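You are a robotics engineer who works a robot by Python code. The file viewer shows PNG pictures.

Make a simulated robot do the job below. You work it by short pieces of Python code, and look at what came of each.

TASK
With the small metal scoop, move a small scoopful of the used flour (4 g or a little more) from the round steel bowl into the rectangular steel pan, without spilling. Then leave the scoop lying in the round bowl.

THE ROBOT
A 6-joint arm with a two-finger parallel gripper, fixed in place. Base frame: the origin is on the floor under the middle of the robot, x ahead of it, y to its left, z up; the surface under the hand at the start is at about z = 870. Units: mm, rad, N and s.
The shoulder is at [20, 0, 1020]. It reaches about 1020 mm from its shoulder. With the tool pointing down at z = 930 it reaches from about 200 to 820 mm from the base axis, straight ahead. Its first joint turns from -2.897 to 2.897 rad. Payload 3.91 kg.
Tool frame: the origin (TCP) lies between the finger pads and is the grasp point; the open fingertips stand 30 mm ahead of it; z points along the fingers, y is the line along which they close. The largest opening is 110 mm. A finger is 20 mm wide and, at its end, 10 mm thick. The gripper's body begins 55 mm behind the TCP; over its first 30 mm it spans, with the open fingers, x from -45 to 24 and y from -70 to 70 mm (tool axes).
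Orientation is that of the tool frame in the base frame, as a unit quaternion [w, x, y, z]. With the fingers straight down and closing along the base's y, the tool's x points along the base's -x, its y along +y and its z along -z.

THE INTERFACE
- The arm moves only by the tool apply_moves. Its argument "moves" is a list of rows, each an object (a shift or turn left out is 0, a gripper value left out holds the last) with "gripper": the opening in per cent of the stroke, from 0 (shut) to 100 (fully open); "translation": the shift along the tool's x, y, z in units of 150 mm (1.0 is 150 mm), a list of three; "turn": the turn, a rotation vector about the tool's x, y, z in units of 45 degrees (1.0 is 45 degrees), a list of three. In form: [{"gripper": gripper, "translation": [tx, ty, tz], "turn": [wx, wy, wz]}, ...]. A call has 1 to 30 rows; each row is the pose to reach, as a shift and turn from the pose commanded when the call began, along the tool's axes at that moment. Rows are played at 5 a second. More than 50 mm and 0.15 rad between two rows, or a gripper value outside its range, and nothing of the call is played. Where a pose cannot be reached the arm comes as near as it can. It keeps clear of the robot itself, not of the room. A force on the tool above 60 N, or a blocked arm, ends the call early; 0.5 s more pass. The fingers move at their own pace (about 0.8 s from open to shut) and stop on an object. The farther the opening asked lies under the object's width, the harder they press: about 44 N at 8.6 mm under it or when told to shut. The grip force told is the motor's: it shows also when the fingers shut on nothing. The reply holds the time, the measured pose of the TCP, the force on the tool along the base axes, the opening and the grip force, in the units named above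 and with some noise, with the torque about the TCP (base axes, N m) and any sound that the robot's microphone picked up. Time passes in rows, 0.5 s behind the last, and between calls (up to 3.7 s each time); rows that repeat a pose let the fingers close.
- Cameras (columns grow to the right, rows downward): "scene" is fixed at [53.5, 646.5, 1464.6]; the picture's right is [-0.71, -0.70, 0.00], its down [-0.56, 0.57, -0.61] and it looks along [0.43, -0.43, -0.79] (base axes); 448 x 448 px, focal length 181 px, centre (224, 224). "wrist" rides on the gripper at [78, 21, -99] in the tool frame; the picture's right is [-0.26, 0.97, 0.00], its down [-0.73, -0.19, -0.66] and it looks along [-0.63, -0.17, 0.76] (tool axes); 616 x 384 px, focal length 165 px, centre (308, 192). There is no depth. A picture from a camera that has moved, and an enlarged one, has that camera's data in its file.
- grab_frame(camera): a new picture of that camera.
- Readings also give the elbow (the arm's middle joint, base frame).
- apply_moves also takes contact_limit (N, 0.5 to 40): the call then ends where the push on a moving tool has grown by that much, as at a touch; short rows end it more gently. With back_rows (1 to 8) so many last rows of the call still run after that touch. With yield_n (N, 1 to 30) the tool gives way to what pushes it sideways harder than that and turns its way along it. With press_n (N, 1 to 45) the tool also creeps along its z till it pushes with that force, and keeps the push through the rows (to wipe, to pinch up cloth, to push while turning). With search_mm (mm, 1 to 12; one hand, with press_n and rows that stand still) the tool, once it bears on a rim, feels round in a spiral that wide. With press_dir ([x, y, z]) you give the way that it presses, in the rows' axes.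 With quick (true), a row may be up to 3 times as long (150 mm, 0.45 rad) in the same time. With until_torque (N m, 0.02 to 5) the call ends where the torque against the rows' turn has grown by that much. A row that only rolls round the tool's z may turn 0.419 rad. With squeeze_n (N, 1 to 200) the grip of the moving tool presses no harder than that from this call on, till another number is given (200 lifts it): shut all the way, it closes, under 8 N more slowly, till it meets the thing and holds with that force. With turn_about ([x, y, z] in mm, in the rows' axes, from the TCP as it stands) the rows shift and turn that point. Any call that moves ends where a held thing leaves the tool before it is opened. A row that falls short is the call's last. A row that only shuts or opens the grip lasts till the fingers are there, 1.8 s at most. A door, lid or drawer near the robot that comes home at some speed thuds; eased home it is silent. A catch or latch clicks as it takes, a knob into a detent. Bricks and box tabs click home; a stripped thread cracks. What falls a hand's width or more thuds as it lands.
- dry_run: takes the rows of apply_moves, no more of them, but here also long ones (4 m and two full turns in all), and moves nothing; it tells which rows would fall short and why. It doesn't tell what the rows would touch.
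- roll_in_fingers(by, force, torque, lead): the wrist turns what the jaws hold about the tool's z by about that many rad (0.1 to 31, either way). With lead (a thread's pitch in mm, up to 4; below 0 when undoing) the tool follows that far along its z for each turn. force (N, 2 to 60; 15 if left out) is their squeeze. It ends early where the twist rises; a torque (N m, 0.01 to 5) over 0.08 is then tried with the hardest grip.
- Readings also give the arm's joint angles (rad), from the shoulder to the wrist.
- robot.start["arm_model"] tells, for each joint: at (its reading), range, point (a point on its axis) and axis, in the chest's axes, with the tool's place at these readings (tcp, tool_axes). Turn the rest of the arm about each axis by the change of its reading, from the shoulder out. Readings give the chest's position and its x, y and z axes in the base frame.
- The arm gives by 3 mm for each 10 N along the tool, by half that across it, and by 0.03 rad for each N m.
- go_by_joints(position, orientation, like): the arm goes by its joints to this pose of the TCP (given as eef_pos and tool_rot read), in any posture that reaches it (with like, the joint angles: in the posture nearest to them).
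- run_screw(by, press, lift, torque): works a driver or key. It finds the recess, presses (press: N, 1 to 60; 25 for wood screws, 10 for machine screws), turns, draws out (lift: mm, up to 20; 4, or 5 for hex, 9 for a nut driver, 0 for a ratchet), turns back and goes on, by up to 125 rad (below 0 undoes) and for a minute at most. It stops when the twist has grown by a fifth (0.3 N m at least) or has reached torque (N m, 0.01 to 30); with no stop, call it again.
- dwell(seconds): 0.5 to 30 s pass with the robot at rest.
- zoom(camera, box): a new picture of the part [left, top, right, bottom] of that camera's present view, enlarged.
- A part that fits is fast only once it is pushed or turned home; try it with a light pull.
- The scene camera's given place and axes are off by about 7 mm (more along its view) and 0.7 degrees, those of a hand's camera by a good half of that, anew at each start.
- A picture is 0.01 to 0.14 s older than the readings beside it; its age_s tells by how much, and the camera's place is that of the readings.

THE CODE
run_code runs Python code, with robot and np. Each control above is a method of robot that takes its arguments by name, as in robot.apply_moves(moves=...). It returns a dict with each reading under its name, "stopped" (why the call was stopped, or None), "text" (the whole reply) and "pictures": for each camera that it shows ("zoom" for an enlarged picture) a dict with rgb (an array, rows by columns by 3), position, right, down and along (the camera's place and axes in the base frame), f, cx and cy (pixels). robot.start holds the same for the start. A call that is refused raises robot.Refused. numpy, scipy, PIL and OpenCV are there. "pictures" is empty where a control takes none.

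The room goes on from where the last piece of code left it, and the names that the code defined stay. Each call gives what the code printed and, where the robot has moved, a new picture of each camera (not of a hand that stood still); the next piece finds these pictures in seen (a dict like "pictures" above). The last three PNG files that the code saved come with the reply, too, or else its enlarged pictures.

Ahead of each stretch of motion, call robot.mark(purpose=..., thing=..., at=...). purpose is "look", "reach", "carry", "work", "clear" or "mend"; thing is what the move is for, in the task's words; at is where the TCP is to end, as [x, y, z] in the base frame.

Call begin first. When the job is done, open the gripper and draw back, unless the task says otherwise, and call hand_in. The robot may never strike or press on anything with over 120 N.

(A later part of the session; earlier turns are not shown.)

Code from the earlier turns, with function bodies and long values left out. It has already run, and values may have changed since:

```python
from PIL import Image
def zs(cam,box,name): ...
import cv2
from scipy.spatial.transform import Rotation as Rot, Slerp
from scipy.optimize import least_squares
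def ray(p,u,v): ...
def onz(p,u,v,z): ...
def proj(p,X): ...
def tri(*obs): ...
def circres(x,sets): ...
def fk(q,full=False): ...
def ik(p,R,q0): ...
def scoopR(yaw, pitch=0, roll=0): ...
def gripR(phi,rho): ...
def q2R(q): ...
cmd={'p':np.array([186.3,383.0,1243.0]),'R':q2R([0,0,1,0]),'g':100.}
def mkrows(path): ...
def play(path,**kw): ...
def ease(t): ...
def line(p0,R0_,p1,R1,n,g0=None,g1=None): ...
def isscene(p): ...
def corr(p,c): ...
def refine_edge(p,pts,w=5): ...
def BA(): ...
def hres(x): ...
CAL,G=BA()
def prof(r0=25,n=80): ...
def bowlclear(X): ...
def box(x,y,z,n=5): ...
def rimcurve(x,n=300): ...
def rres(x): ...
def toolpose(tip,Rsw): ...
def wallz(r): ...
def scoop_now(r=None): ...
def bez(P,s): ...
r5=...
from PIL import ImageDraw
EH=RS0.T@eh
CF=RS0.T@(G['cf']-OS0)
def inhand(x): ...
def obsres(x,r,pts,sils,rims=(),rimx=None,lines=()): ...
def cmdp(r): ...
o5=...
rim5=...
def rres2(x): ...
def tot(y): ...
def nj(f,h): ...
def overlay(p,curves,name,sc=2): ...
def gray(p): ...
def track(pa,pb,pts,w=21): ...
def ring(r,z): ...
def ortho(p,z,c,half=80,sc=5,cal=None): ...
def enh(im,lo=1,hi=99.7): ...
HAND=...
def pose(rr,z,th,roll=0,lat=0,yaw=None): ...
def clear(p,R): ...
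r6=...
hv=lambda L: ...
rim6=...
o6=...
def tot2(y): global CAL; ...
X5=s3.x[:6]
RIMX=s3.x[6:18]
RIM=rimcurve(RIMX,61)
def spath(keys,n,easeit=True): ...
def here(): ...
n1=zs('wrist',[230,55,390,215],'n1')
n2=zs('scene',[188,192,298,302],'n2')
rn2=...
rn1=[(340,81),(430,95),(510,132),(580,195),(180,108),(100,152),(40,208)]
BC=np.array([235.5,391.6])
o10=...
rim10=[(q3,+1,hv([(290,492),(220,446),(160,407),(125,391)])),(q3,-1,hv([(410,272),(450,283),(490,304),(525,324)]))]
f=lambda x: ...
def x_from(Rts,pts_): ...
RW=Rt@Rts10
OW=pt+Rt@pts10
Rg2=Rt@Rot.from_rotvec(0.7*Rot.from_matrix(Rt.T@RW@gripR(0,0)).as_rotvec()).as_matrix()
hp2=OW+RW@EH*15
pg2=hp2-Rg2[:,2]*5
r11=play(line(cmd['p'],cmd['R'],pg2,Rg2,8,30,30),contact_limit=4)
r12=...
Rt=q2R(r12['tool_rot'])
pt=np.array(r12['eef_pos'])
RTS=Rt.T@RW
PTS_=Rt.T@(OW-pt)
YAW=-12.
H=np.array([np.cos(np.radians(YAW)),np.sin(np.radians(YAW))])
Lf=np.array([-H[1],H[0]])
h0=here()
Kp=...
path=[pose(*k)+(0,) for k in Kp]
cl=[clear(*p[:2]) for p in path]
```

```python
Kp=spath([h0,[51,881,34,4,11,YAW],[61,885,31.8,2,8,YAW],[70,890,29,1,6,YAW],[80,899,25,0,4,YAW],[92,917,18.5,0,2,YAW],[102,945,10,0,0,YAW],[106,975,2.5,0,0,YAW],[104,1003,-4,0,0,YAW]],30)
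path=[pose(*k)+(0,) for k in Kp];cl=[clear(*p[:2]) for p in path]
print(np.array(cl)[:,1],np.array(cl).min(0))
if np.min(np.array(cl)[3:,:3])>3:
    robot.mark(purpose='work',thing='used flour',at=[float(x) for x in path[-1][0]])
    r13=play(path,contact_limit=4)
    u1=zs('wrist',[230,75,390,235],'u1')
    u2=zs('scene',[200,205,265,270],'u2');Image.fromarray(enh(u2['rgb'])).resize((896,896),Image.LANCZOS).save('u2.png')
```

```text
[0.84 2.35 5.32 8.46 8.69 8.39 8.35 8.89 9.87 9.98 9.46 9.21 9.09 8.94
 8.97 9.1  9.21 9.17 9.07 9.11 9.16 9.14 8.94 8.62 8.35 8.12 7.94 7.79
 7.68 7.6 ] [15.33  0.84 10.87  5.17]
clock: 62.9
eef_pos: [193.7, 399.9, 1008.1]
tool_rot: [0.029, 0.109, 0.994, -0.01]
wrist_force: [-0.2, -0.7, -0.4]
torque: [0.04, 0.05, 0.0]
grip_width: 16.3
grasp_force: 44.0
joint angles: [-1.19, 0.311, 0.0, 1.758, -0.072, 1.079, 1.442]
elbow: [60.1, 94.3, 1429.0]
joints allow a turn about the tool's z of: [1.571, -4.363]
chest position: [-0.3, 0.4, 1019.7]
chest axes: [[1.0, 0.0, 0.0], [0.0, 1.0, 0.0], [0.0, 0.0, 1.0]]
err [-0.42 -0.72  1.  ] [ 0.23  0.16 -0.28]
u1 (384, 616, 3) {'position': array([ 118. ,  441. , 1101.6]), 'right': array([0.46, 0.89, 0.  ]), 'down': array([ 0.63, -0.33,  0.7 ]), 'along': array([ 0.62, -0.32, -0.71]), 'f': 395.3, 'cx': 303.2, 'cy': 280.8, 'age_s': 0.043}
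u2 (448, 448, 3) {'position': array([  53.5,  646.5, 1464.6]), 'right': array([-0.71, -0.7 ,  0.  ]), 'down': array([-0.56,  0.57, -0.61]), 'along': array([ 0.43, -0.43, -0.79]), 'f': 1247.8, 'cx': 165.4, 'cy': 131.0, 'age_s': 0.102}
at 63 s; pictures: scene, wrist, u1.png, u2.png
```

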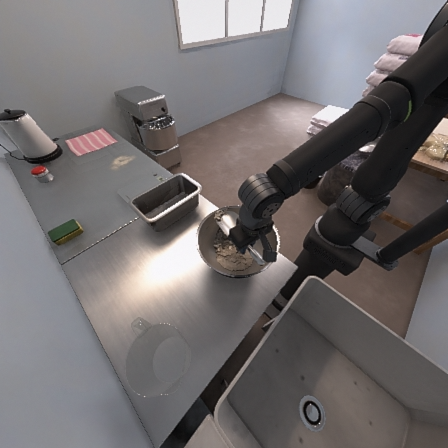

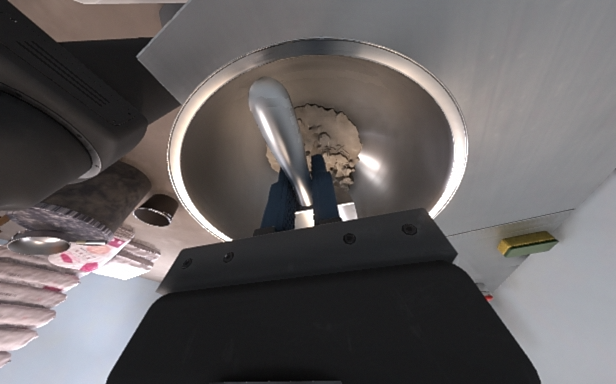

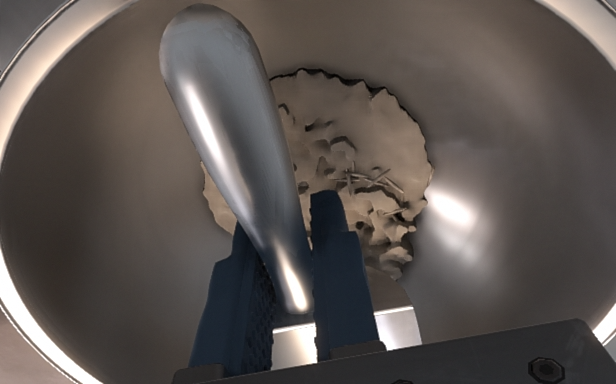

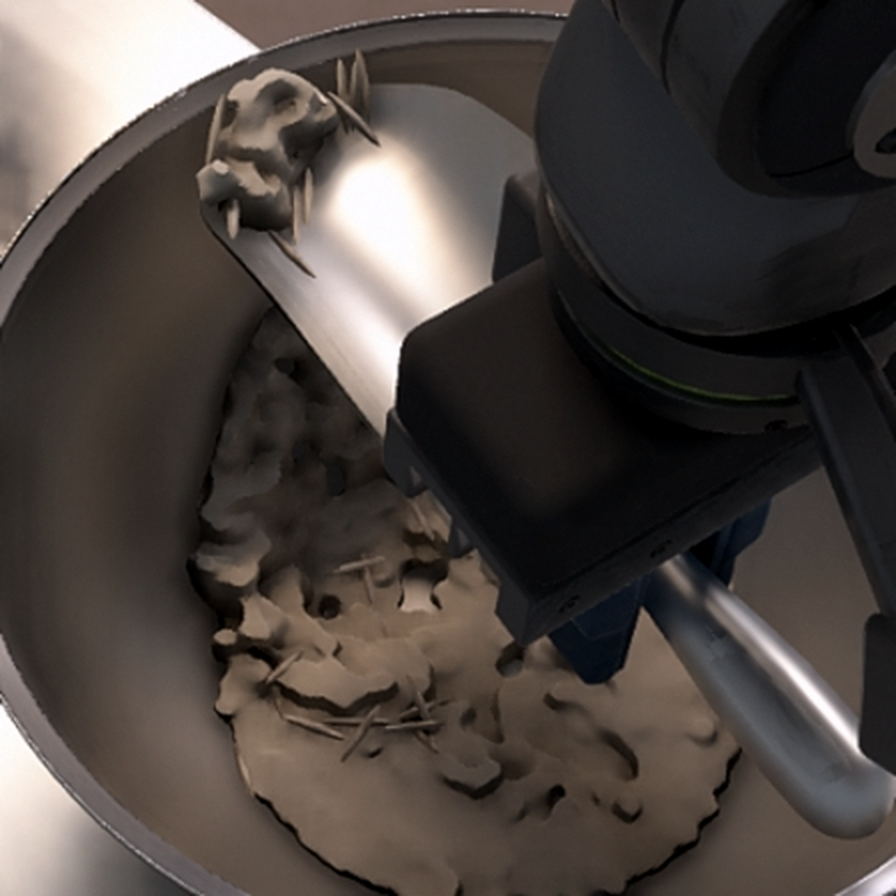

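```python
v1=zs('scene',[208,204,234,230],'v1');Image.fromarray(enh(v1['rgb'],1,90)).resize((896,896),Image.LANCZOS).save('v1.png')
v2=zs('wrist',[262,98,378,194],'v2');Image.fromarray(enh(v2['rgb'],1,93)).resize((1232,768),Image.LANCZOS).save('v2.png')
def scoop_ortho(p,r,n0,name,sc=7):
    tp,Rw,ow=scoop_now(r)
    A,L=np.meshgrid(np.arange(0,150*sc)/sc,50-np.arange(0,100*sc)/sc)
    X=np.c_[A.ravel(),L.ravel(),np.full(A.size,n0)]@Rw.T+ow
    uv=proj(corr(p,CAL),X).astype(np.float32)-.5
    im=Image.fromarray(enh(cv2.remap(p['rgb'],uv[:,0].reshape(A.shape),uv[:,1].reshape(A.shape),cv2.INTER_CUBIC),1,93));dr=ImageDraw.Draw(im)
    for x in range(0,150,10):
        for y in range(0,100,10): dr.ellipse([x*sc-1,y*sc-1,x*sc+1,y*sc+1],fill='cyan')
    im.save(name+'.png');print('view dir in scoop frame',Rw.T@(tp-corr(p,CAL)['position'])/np.linalg.norm(tp-corr(p,CAL)['position']))
scoop_ortho(u2,r13,-6,'o1')
```

```text
v1 (448, 448, 3) {'position': array([  53.5,  646.5, 1464.6]), 'right': array([-0.71, -0.7 ,  0.  ]), 'down': array([-0.56,  0.57, -0.61]), 'along': array([ 0.43, -0.43, -0.79]), 'f': 2896.7, 'cx': 272.0, 'cy': 336.0, 'age_s': 0.102}
v2 (384, 616, 3) {'position': array([ 118. ,  441. , 1101.6]), 'right': array([0.46, 0.89, 0.  ]), 'down': array([ 0.63, -0.33,  0.7 ]), 'along': array([ 0.62, -0.32, -0.71]), 'f': 658.9, 'cx': 260.0, 'cy': 376.0, 'age_s': 0.043}
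view dir in scoop frame [ 0.5  -0.35 -0.79]
at 63 s; pictures: v1.png, v2.png, o1.png
```

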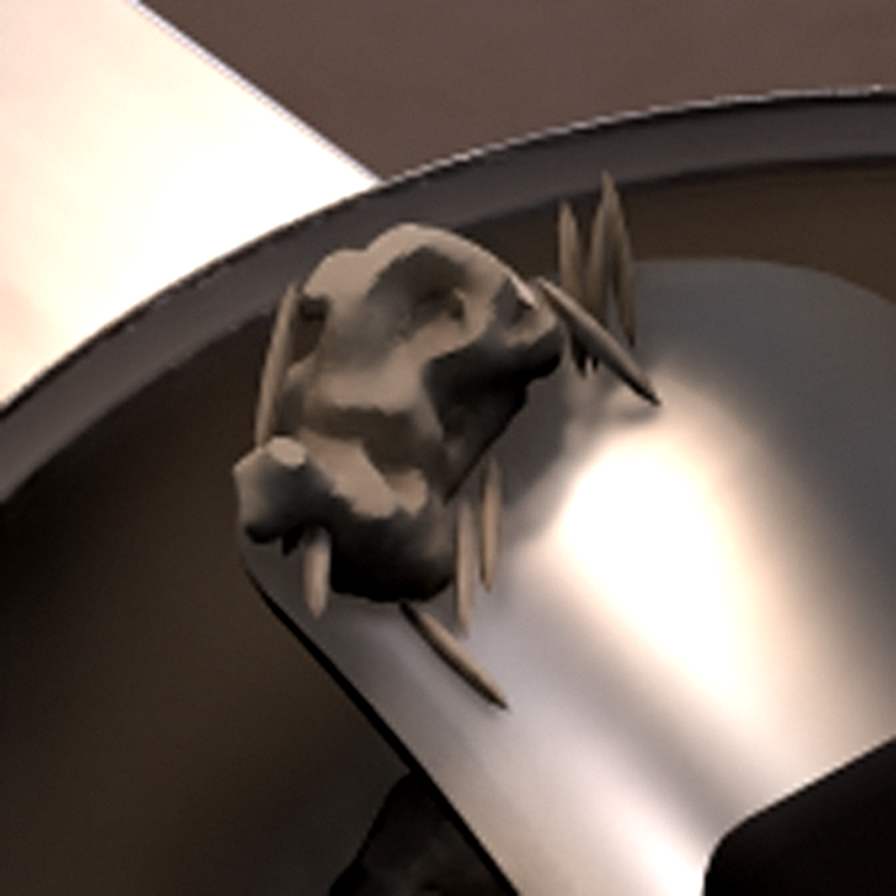

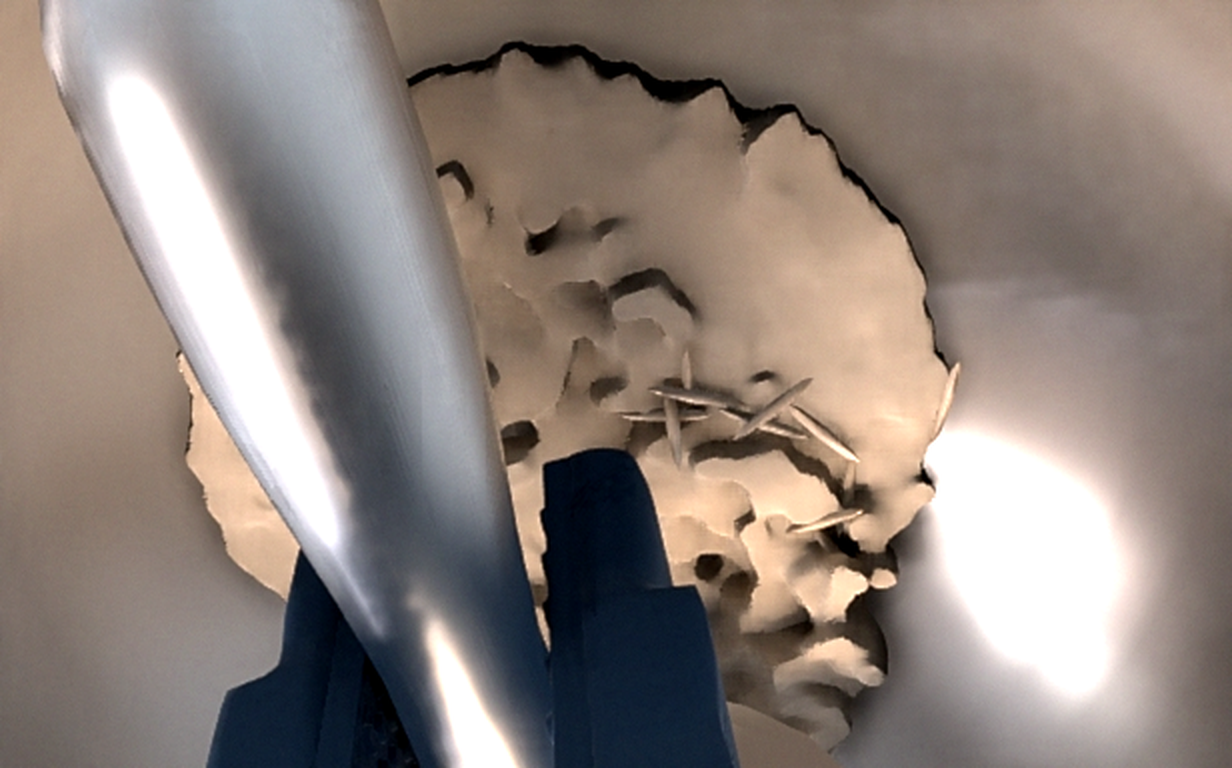

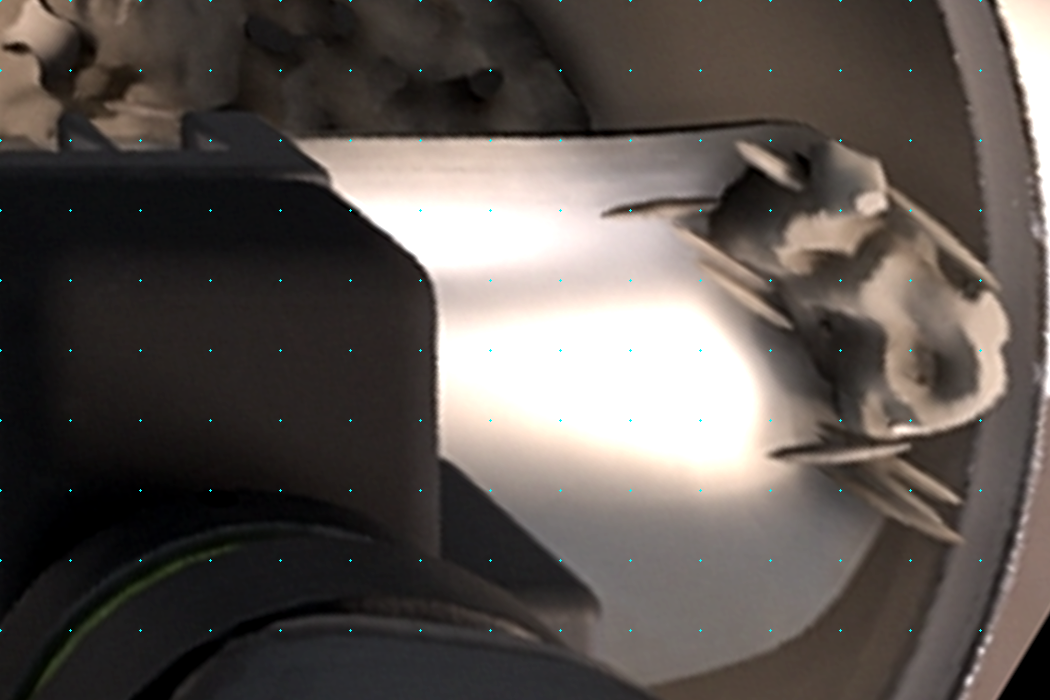

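```python
Kp=spath([here(),[96,1055,-18,0,0,YAW],[78,1108,-34,0,0,YAW]],12)
path=[pose(*k)+(0,) for k in Kp];cl=[clear(*p[:2]) for p in path]
print(np.array(cl)[:,1],np.array(cl).min(0),path[-1][0])
d=robot.dry_run(moves=mkrows(path));print(d['text'])
if np.min(cl)>4 and 'every row is in reach' in d['text']:
    robot.mark(purpose='work',thing='used flour',at=[float(x) for x in path[-1][0]])
    r14=play(path)
    w1=zs('wrist',[230,75,390,235],'w1')
    w2=zs('scene',[195,190,275,270],'w2');Image.fromarray(enh(w2['rgb'],1,92)).resize((896,896),Image.LANCZOS).save('w2.png')
```

```text
[ 7.48  7.31  7.09  6.89  6.82  7.04  7.48  8.05  8.65  9.23  9.82 10.33] [60.52  6.82 34.14 23.62] [ 185.86  402.37 1038.37]
every row is in reach
clock: 66.0
eef_pos: [184.2, 403.0, 1039.6]
tool_rot: [0.285, 0.106, 0.952, -0.038]
wrist_force: [0.7, -0.5, -1.8]
torque: [-0.01, 0.05, 0.02]
grip_width: 16.3
grasp_force: 43.9
joint angles: [-1.442, 0.304, 0.0, 1.772, -0.623, 1.215, 1.929]
elbow: [31.5, 95.4, 1425.9]
joints allow a turn about the tool's z of: [1.047, -4.887]
chest position: [-0.3, 0.4, 1019.7]
chest axes: [[1.0, 0.0, 0.0], [0.0, 1.0, 0.0], [0.0, 0.0, 1.0]]
err [-1.66  0.63  1.23] [ 0.07  0.22 -0.2 ]
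w1 (384, 616, 3) {'position': array([  74.2,  449.7, 1079.2]), 'right': array([0.42, 0.9 , 0.13]), 'down': array([ 0.2 , -0.23,  0.95]), 'along': array([ 0.88, -0.38, -0.28]), 'f': 395.3, 'cx': 303.2, 'cy': 280.8, 'age_s': 0.031}
w2 (448, 448, 3) {'position': array([  53.5,  646.5, 1464.6]), 'right': array([-0.71, -0.7 ,  0.  ]), 'down': array([-0.56,  0.57, -0.61]), 'along': array([ 0.43, -0.43, -0.79]), 'f': 1013.9, 'cx': 162.4, 'cy': 190.4, 'age_s': 0.087}
at 67 s; pictures: scene, wrist, w1.png, w2.png
```

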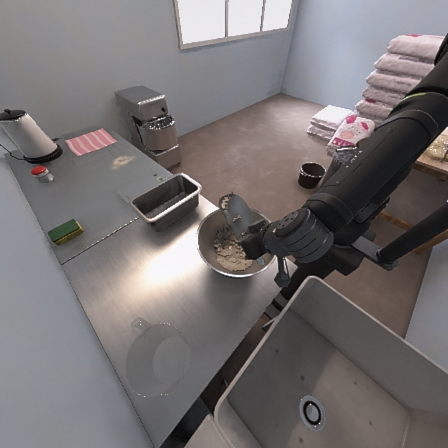

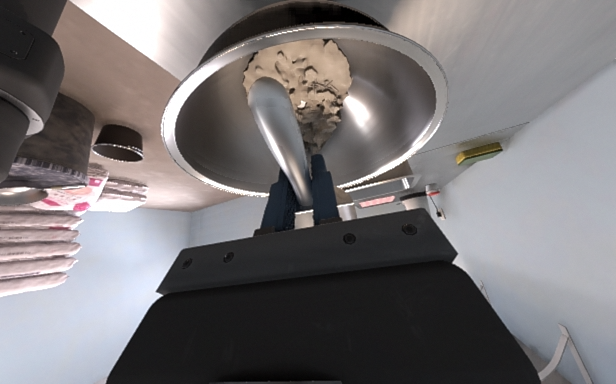

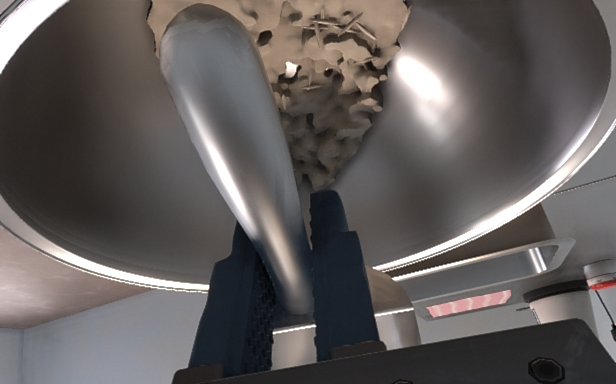

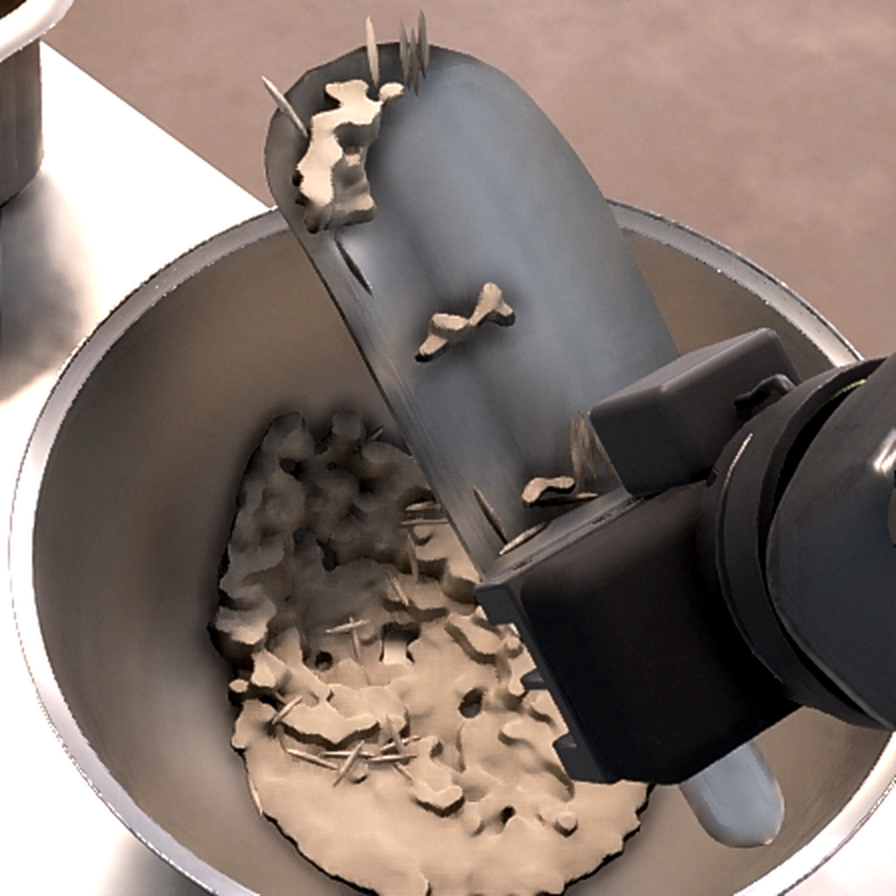

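```python
x1=zs('scene',[214,190,264,244],'x1');Image.fromarray(enh(x1['rgb'],1,99)).resize((1120,1120),Image.LANCZOS).save('x1.png')
x2=zs('wrist',[150,0,460,200],'x2');Image.fromarray((255*(x2['rgb']/255.)**.7).astype(np.uint8)).resize((1232,768),Image.LANCZOS).save('x2.png')
x3=zs('wrist',[236,36,372,160],'x3');Image.fromarray((255*(x3['rgb']/255.)**.7).astype(np.uint8)).resize((1232,768),Image.LANCZOS).save('x3.png')
```

```text
x1 (448, 448, 3) {'position': array([  53.5,  646.5, 1464.6]), 'right': array([-0.71, -0.7 ,  0.  ]), 'down': array([-0.56,  0.57, -0.61]), 'along': array([ 0.43, -0.43, -0.79]), 'f': 1502.0, 'cx': 99.6, 'cy': 282.1, 'age_s': 0.087}
x2 (384, 616, 3) {'position': array([  74.2,  449.7, 1079.3]), 'right': array([0.42, 0.9 , 0.13]), 'down': array([ 0.2 , -0.23,  0.95]), 'along': array([ 0.88, -0.38, -0.28]), 'f': 316.3, 'cx': 313.8, 'cy': 368.6, 'age_s': 0.029}
x3 (384, 616, 3) {'position': array([  74.2,  449.7, 1079.3]), 'right': array([0.42, 0.9 , 0.13]), 'down': array([ 0.2 , -0.23,  0.95]), 'along': array([ 0.88, -0.38, -0.28]), 'f': 510.1, 'cx': 320.4, 'cy': 483.1, 'age_s': 0.029}
at 67 s; pictures: x1.png, x2.png, x3.png
```

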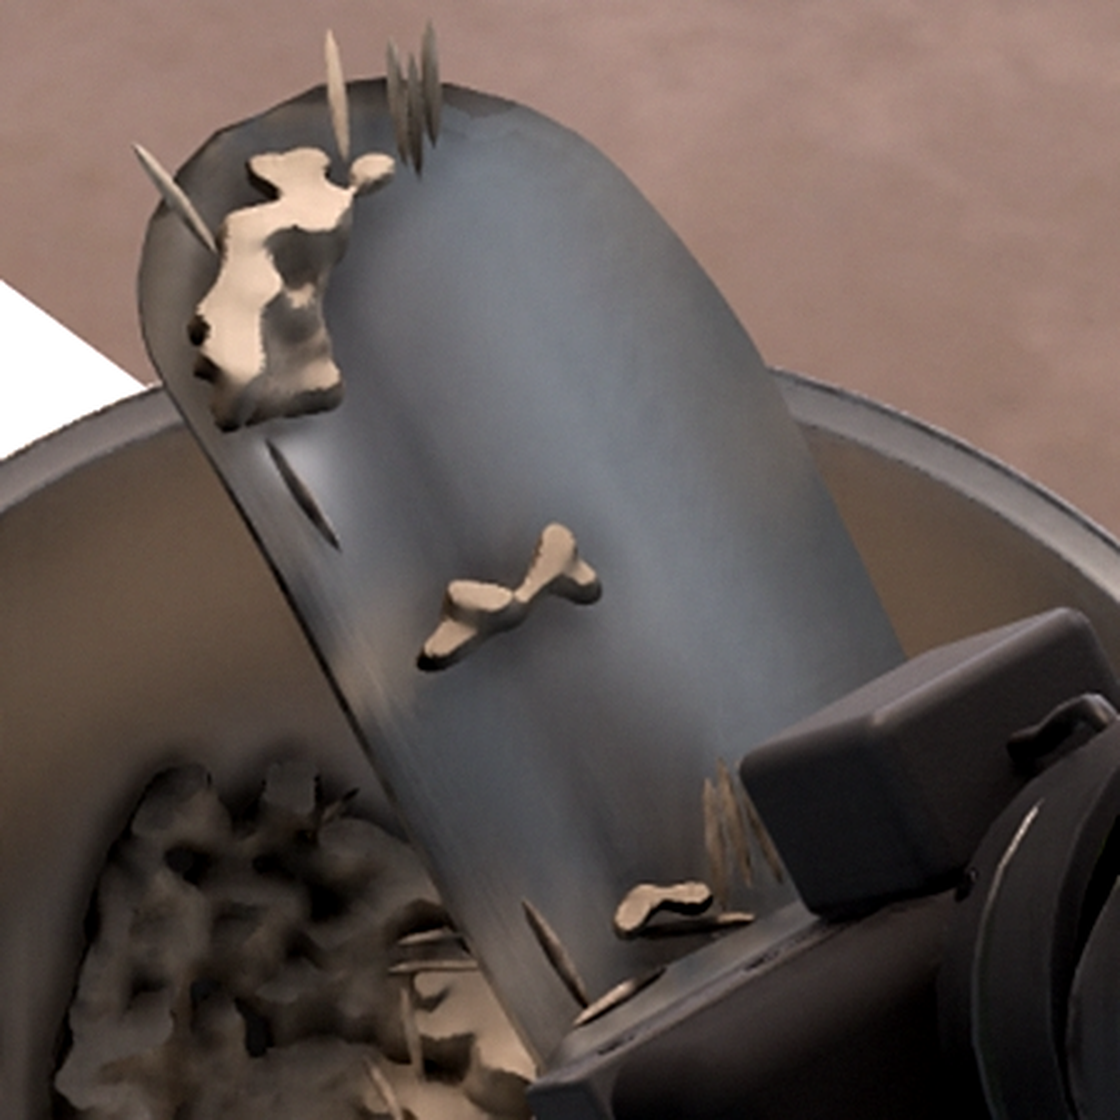

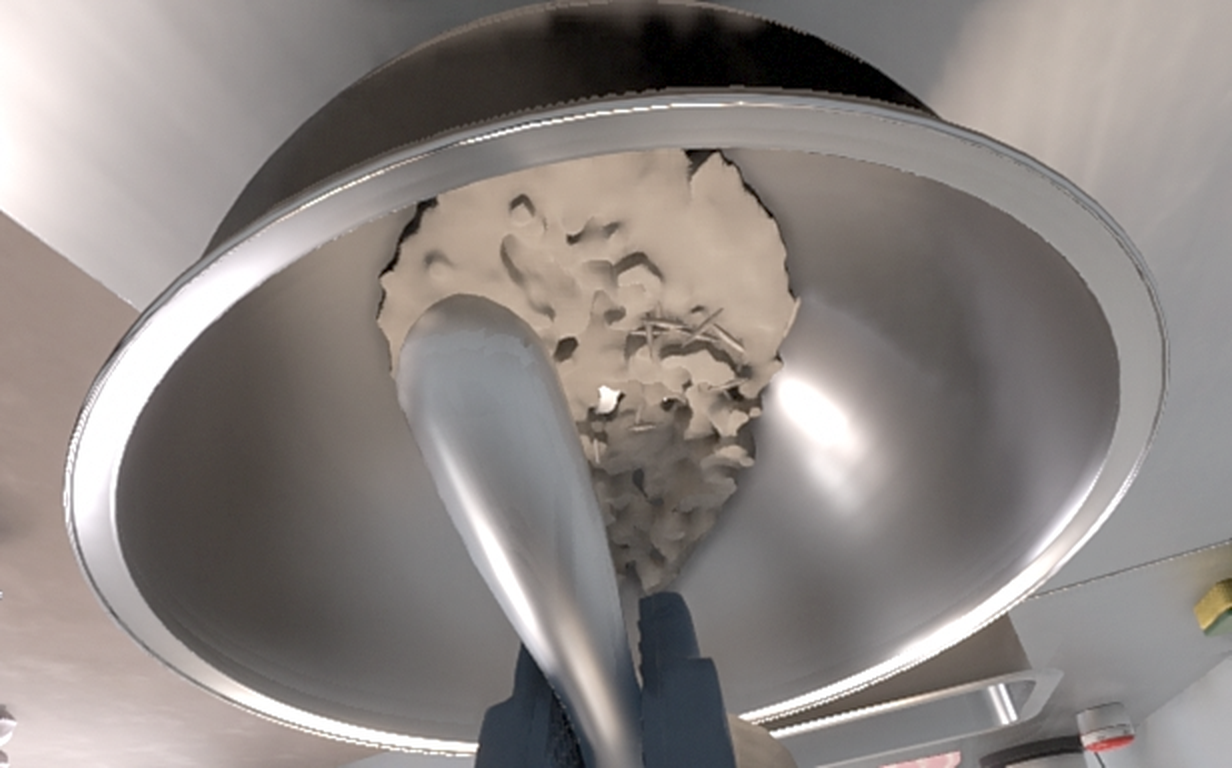

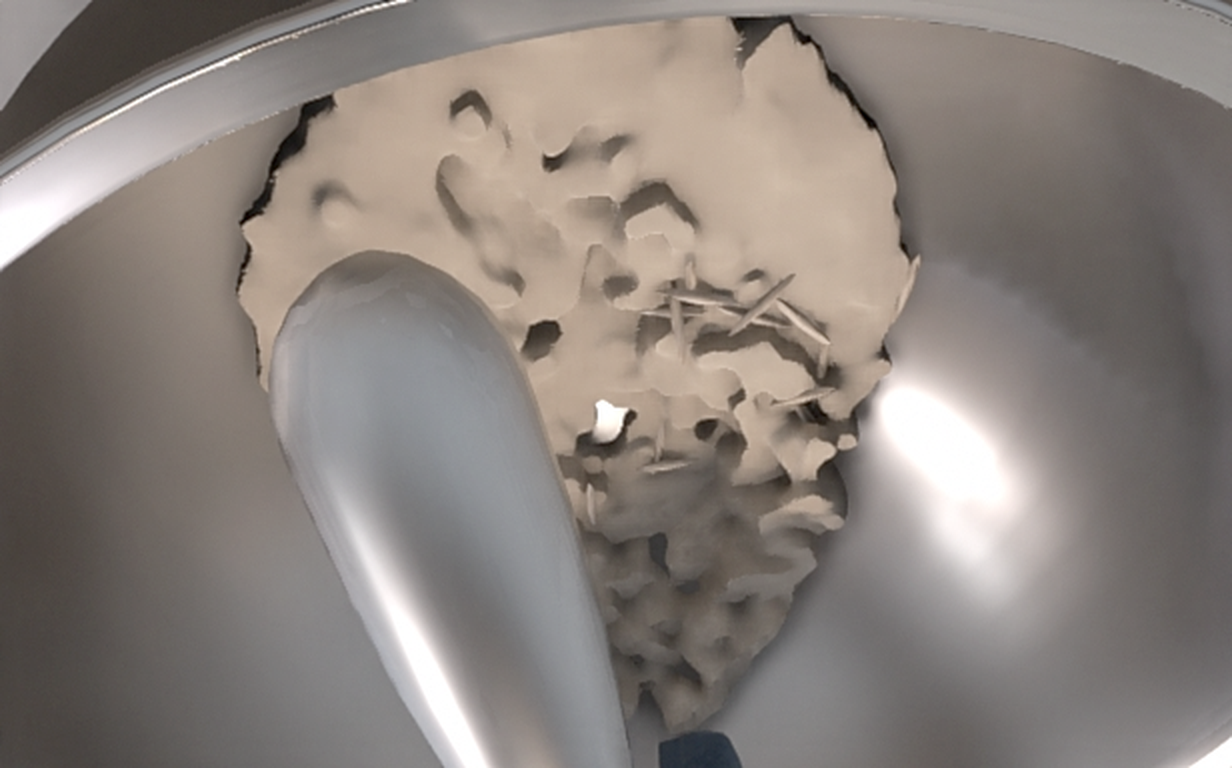

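```python
rx2=hv([(64,500),(100,375),(205,260),(400,152),(600,97),(750,87),(940,118),(1100,210),(1169,360),(1130,500),(1020,602),(850,690),(400,750),(200,685),(110,605)])
ri2=hv([(117,490),(170,360),(300,256),(500,178),(700,147),(900,165),(1050,245),(1119,375),(1050,545),(300,712),(160,620)])
ru1=[(0,115),(75,5),(0,305),(100,382)]
print(least_squares(circres,[236,391,993,129],args=([(corr(n2,CAL),rn2),(corr(x2,CAL),rx2),(corr(n1,CAL),rn1)],)).x)
print('inner',least_squares(lambda x:circres([x[0],x[1],993,x[2]],[(corr(x2,CAL),ri2)]),[236,391,120]).x)
zz=(870,875,880,890,900,910,920,930,940,950,960);T=[]
for u,v in hv([(208,250),(245,190),(300,125),(370,73),(450,33),(540,5),(700,3),(790,28),(860,62),(930,112)]):
    o,d=ray(corr(x2,CAL),u,v);T.append([np.linalg.norm((o+d*(z-o[2])/d[2])[:2]-BC) for z in zz])
print(zz);print(np.round(np.array(T),1))
for nm,obs in {'tongue1':[(x1,185/2.5,785/2.5),(x3,683/2,715/2)],'tongue2':[(x1,290/2.5,780/2.5),(x3,626/2,700/2)],'hole':[(w2,397/2,648/2),(x3,608/2,422/2)],'hole2':[(w2,323/2,659/2),(x3,706/2,429/2),(v2,708/2,567/2)],'hole3':[(w2,471/2,703/2),(x3,543/2,338/2)],'blob':[(w2,238/2,686/2),(x3,847/2,442/2),(v2,883/2,578/2)],'lumpA':[(w2,565/2,822/2),(x3,468/2,122/2)]}.items():
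    X,e=tri(*[(corr(p,CAL),u,v) for p,u,v in obs]);print(nm,X,e,'r',np.linalg.norm(X[:2]-BC).round(1),'along/lat',((X[:2]-BC)@H).round(1),((X[:2]-BC)@Lf).round(1),'off PROF',bowlclear(X[None]))
```

```text
[234.41 392.42 996.49 128.29]
inner [235.28 390.33 120.64]
(870, 875, 880, 890, 900, 910, 920, 930, 940, 950, 960)
[[116.1 114.8 113.7 111.9 110.6 110.  109.9 110.5 111.6 113.3 115.6]
 [103.4 103.1 103.  103.1 103.6 104.7 106.2 108.1 110.5 113.3 116.4]
 [ 92.5  93.3  94.1  96.   98.3 100.8 103.7 106.8 110.2 113.7 117.5]
 [ 84.3  85.9  87.5  90.8  94.3  98.  101.8 105.7 109.7 113.9 118.1]
 [ 79.4  81.5  83.6  87.8  92.1  96.4 100.7 105.1 109.5 114.  118.4]
 [ 77.9  80.2  82.4  86.9  91.5  96.  100.5 105.1 109.6 114.1 118.7]
 [ 82.2  83.9  85.7  89.3  93.   96.9 100.9 105.  109.1 113.4 117.7]
 [ 89.4  90.3  91.2  93.5  96.   98.8 101.9 105.2 108.8 112.6 116.5]
 [ 98.6  98.6  98.7  99.3 100.4 101.9 103.8 106.2 108.9 112.  115.4]
 [113.2 112.  111.  109.3 108.2 107.7 107.9 108.6 109.9 111.8 114.3]]
tongue1 [334.36 367.28 922.96] [0.4, 0.4] r 101.8 along/lat 101.8 -3.2 off PROF [1.92]
tongue2 [323.58 352.74 918.67] [1.1, 1.1] r 96.3 along/lat 94.2 -19.7 off PROF [4.59]
hole [268.67 383.   876.16] [1.2, 1.2] r 34.3 along/lat 34.2 -1.5 off PROF [4.69]
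hole2 [283.15 403.55 877.79] [1.6, 1.1, 0.6] r 49.1 along/lat 44.1 21.6 off PROF [2.96]
hole3 [236.24 382.84 879.96] [1.2, 1.2] r 8.8 along/lat 2.5 -8.4 off PROF [8.93]
blob [289.79 435.78 893.6 ] [2.0, 1.3, 0.7] r 70.0 along/lat 43.9 54.5 off PROF [8.28]
lumpA [185.89 396.86 888.62] [1.7, 1.7] r 49.9 along/lat -49.6 -5.2 off PROF [13.]
at 67 s; pictures: none, as the robot has not moved
```

```python
from scipy.optimize import brentq
def wallpose(r0,th,gap,lat=-3):
    z0=wallz(r0);tn=np.array([2.,wallz(r0+1)-wallz(r0-1)]);tn/=np.linalg.norm(tn);nn=np.array([-tn[1],tn[0]])
    g=lambda d:clear(*pose(r0+nn[0]*d,z0+nn[1]*d,th,0,lat))[3]-gap
    d=brentq(g,-1,25);return [r0+nn[0]*d,z0+nn[1]*d,th,0,lat,YAW]
wk=[wallpose(*a) for a in [(53,36,3),(62,33,2.8),(72,30,2.8),(82,26.5,2.8),(92,22.5,2.8),(101,18,3),(108,13,4)]]
print(np.array(wk))
K1=spath([here(),[92,1030,-6,0,0,YAW],[78,950,20,0,-2,YAW],[50,905,35,0,-3,YAW],[44,888,37.5,0,-3,YAW]],20)
K2=spath([K1[-1]]+wk,30,False)
K3=spath([K2[-1],[108,955,7.5,0,-2,YAW],[107,980,1.5,0,0,YAW],[100,1020,-8,0,0,YAW]],12)
PP=[[pose(*k)+(0,) for k in Kk] for Kk in (K1,K2,K3)];CL=[np.array([clear(*p[:2]) for p in P]) for P in PP]
for c in CL: print(c.min(0))
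if min(c[:,:3].min() for c in CL)>4:
    robot.mark(purpose='work',thing='used flour',at=[float(x) for x in PP[2][-1][0]])
    r15=play(PP[0])
    y0=zs('scene',[205,215,270,280],'y0')
    if r15['stopped'] is None:
        r16=play(PP[1],contact_limit=3)
        if r16['stopped'] is None: r16=play(PP[2])
    y1=zs('wrist',[230,75,390,235],'y1')
    y2=zs('scene',[200,200,270,270],'y2');Image.fromarray(enh(y2['rgb'],1,93)).resize((896,896),Image.LANCZOS).save('y2.png')
```

```text
[[ 52.14 878.52  36.     0.    -3.   -12.  ]
 [ 60.95 881.79  33.     0.    -3.   -12.  ]
 [ 70.51 887.09  30.     0.    -3.   -12.  ]
 [ 80.08 895.03  26.5    0.    -3.   -12.  ]
 [ 89.73 905.91  22.5    0.    -3.   -12.  ]
 [ 98.32 919.26  18.     0.    -3.   -12.  ]
 [104.24 932.75  13.     0.    -3.   -12.  ]]
[26.28  8.25 21.8  14.46]
[27.1  10.07 11.58  2.64]
[56.58  7.02 18.81  4.66]
clock: 71.1
eef_pos: [172.2, 402.5, 988.7]
tool_rot: [-0.324, 0.098, 0.94, 0.024]
wrist_force: [-0.4, -0.1, -0.4]
torque: [-0.02, 0.06, 0.0]
grip_width: 16.4
grasp_force: 44.3
joint angles: [-0.941, 0.468, 0.0, 1.726, 0.606, 1.326, 0.881]
elbow: [115.6, 131.0, 1408.3]
joints allow a turn about the tool's z of: [2.094, -3.84]
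chest position: [-0.3, 0.5, 1019.7]
chest axes: [[1.0, 0.0, 0.0], [0.0, 1.0, -0.0001], [0.0, 0.0001, 1.0]]
err [-1.2   0.55  0.66] [-0.14  0.09  0.02]
y0 (448, 448, 3) {'position': array([  53.5,  646.5, 1464.6]), 'right': array([-0.71, -0.7 ,  0.  ]), 'down': array([-0.56,  0.57, -0.61]), 'along': array([ 0.43, -0.43, -0.79]), 'f': 1247.8, 'cx': 131.0, 'cy': 62.0, 'age_s': 0.081}
clock: 78.3
eef_pos: [200.5, 395.4, 980.6]
tool_rot: [-0.12, 0.107, 0.987, 0.004]
wrist_force: [-1.0, -0.1, -1.4]
torque: [0.0, 0.04, 0.02]
grip_width: 16.4
grasp_force: 43.8
joint angles: [-1.04, 0.386, 0.0, 1.756, 0.248, 1.105, 1.131]
elbow: [84.4, 112.8, 1419.8]
joints allow a turn about the tool's z of: [1.745, -4.014]
chest position: [-0.3, 0.4, 1019.7]
chest axes: [[1.0, 0.0, 0.0], [0.0, 1.0, 0.0], [0.0, 0.0, 1.0]]
err [-0.66 -0.65  1.15] [ 0.06  0.38 -0.29]
clock: 81.4
eef_pos: [189.8, 400.4, 1013.7]
tool_rot: [0.065, 0.107, 0.992, -0.015]
wrist_force: [-0.1, 0.4, -1.7]
torque: [0.01, 0.05, 0.01]
grip_width: 16.3
grasp_force: 43.9
joint angles: [-1.232, 0.298, 0.0, 1.759, -0.15, 1.089, 1.518]
elbow: [51.0, 89.2, 1430.5]
joints allow a turn about the tool's z of: [1.396, -4.538]
chest position: [-0.3, 0.4, 1019.7]
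chest axes: [[1.0, 0.0, 0.0], [0.0, 1.0, 0.0], [0.0, 0.0, 1.0]]
err [-0.48 -1.03 -0.18] [ 0.04  0.03 -0.04]
y1 (384, 616, 3) {'position': array([ 106.6,  443.3, 1102.5]), 'right': array([0.46, 0.89, 0.02]), 'down': array([ 0.58, -0.32,  0.75]), 'along': array([ 0.67, -0.33, -0.66]), 'f': 395.3, 'cx': 303.2, 'cy': 280.8, 'age_s': 0.041}
y2 (448, 448, 3) {'position': array([  53.5,  646.5, 1464.6]), 'right': array([-0.71, -0.7 ,  0.  ]), 'down': array([-0.56,  0.57, -0.61]), 'along': array([ 0.43, -0.43, -0.79]), 'f': 1158.7, 'cx': 153.6, 'cy': 153.6, 'age_s': 0.099}
at 82 s; pictures: scene, wrist, y0.png, y1.png, y2.png
```

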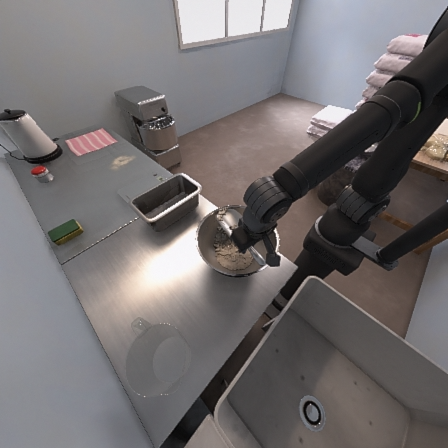

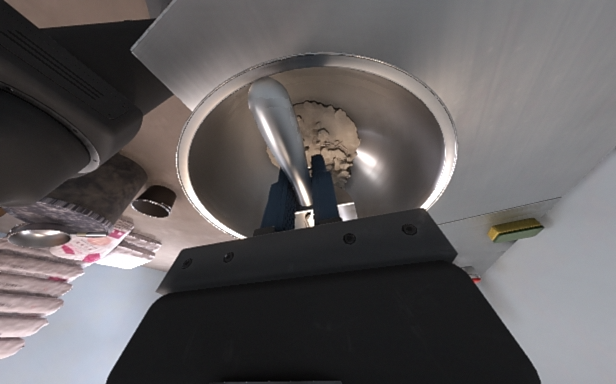

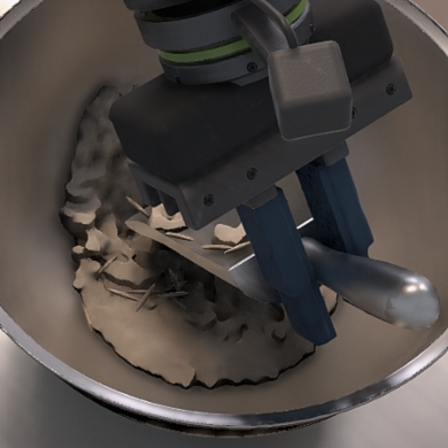

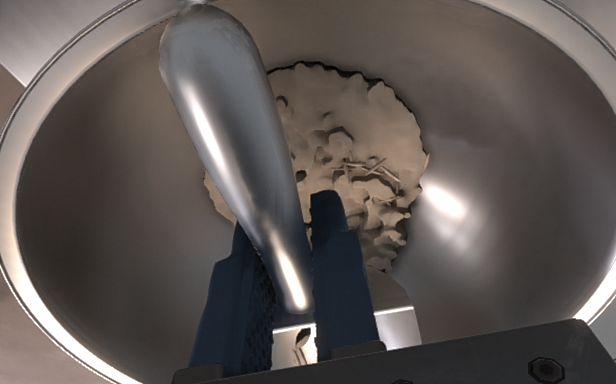

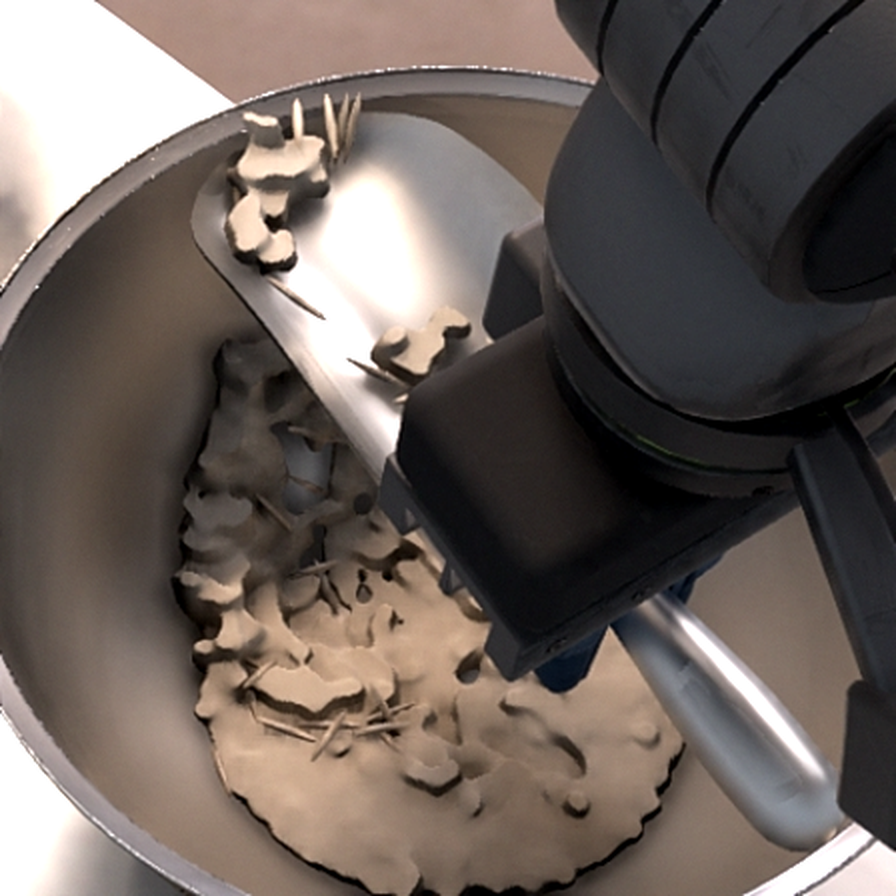

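```python
sc=lambda L,k:[(u/k,v/k) for u,v in L]
hs=[(160,55),(168,90),(183,122),(200,157),(220,192),(240,225),(258,45),(271,85),(281,125),(290,165),(298,200)]
o14=dict(pts=[(CF,w1,413,306)],sils=[(w1,hs,0.5)],lines=[(w1,[(275,329),(314,323)])])
rim14=[(x1,+1,sc([(500,1010),(400,820),(300,610),(220,478),(165,395),(143,340),(138,280),(148,222),(175,175),(215,133)],2.5)),(x1,-1,sc([(320,88),(380,79),(450,83),(520,103),(590,143),(640,195),(700,273),(765,365),(830,495),(900,650)],2.5))]
rim13=[(u2,+1,hv([(380,455),(330,380),(275,305),(225,248),(202,212)])),(u2,-1,hv([(375,84),(420,85),(465,93),(505,118),(530,138)]))]
rim16=[(y2,+1,hv([(380,485),(320,403),(265,330),(215,270),(194,238),(194,205),(210,175),(228,153)])),(y2,-1,hv([(365,112),(410,115),(455,128),(500,165),(540,203)]))]
Rt=q2R(r12['tool_rot']);pt=np.array(r12['eef_pos'])
CALb=CAL.copy()
def tot3(y):
    global CAL
    CAL=CALb.copy();CAL[:3]+=y[18:21]
    e=dict(pts=[],sils=[])
    r=np.r_[obsres(y[:6],r14,rims=rim14,rimx=y[6:18],**o14),obsres(y[:6],r13,rims=rim13,rimx=y[6:18],**e),obsres(y[:6],r16,rims=rim16,rimx=y[6:18],**e),
      obsres(y[:6],r12,rims=rim10,rimx=y[6:18],pts=o10['pts'],sils=o10['sils'][1:],lines=o10['lines'][:1]),
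      obsres(y[21:27],r5,rims=rim5,rimx=y[6:18],**o5),obsres(y[21:27],r6,rims=rim6,rimx=y[6:18],**o6),y[18:21]/1.5]
    return r
xa=x_from(RTS,PTS_)
s4=least_squares(tot3,np.r_[xa,RIMX,0,0,0,X5],jac=nj(tot3,0.2),max_nfev=20);tot3(s4.x);print(xa,RIMX);print(s4.x,np.sqrt(np.mean(s4.fun**2)),np.abs(s4.fun).max())
Rn,pn=inhand(s4.x[:6]);RIMn=rimcurve(s4.x[6:18],61)
print('old lip in tool',(RIM@RTS.T+PTS_)[24:37:2]);print('new',(RIMn@Rn.T+pn)[24:37:2])
for nm,p,r in (('o1',x1,r14),('o2',y2,r16)):
    Rt=q2R(r['tool_rot']);pt=np.array(r['eef_pos'])
    overlay(dict(p,rgb=enh(p['rgb'],1,95)),[((RIM@RTS.T+PTS_)@Rt.T+pt,'red'),((RIMn@Rn.T+pn)@Rt.T+pt,'lime')],nm)
y3=zs('scene',[208,204,256,252],'y3');Image.fromarray((255*(enh(y3['rgb'],1,95)/255.)**.7).astype(np.uint8)).resize((1120,1120),Image.LANCZOS).save('y3.png')
```

```text
[ 12.34  -0.43 -15.21 -26.57  19.26  -4.84] [ 35.05  14.02  37.32  15.61  37.89  16.28  36.6    8.08 129.95  -6.47
 131.68  -7.52]
[ 14.35  -0.12 -18.7  -27.02  18.38  -5.18  30.24  12.9   38.55  13.22
  37.82  13.34  37.49   6.52 132.21  -9.71 134.58 -11.12   0.53  -1.83
  -0.08  -1.87  -0.64  -0.87   5.2   14.69   1.01] 0.6524285757836087 2.755082504868529
old lip in tool [[-135.83   27.5     6.86]
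 [-142.2    20.35   10.3 ]
 [-145.26   11.13   12.15]
 [-145.79    0.52   12.66]
 [-145.33  -10.09   12.52]
 [-142.34  -19.4    10.98]
 [-136.02  -26.71    7.79]]
new [[-135.65   28.53    3.34]
 [-142.28   21.24    7.11]
 [-145.92   11.89    9.38]
 [-146.86    1.16   10.17]
 [-146.02   -9.6     9.94]
 [-142.48  -19.09    8.17]
 [-135.92  -26.63    4.77]]
y3 (448, 448, 3) {'position': array([  53.5,  646.5, 1464.6]), 'right': array([-0.71, -0.7 ,  0.  ]), 'down': array([-0.56,  0.57, -0.61]), 'along': array([ 0.43, -0.43, -0.79]), 'f': 1689.8, 'cx': 149.3, 'cy': 186.7, 'age_s': 0.099}
at 82 s; pictures: o1.png, o2.png, y3.png
```

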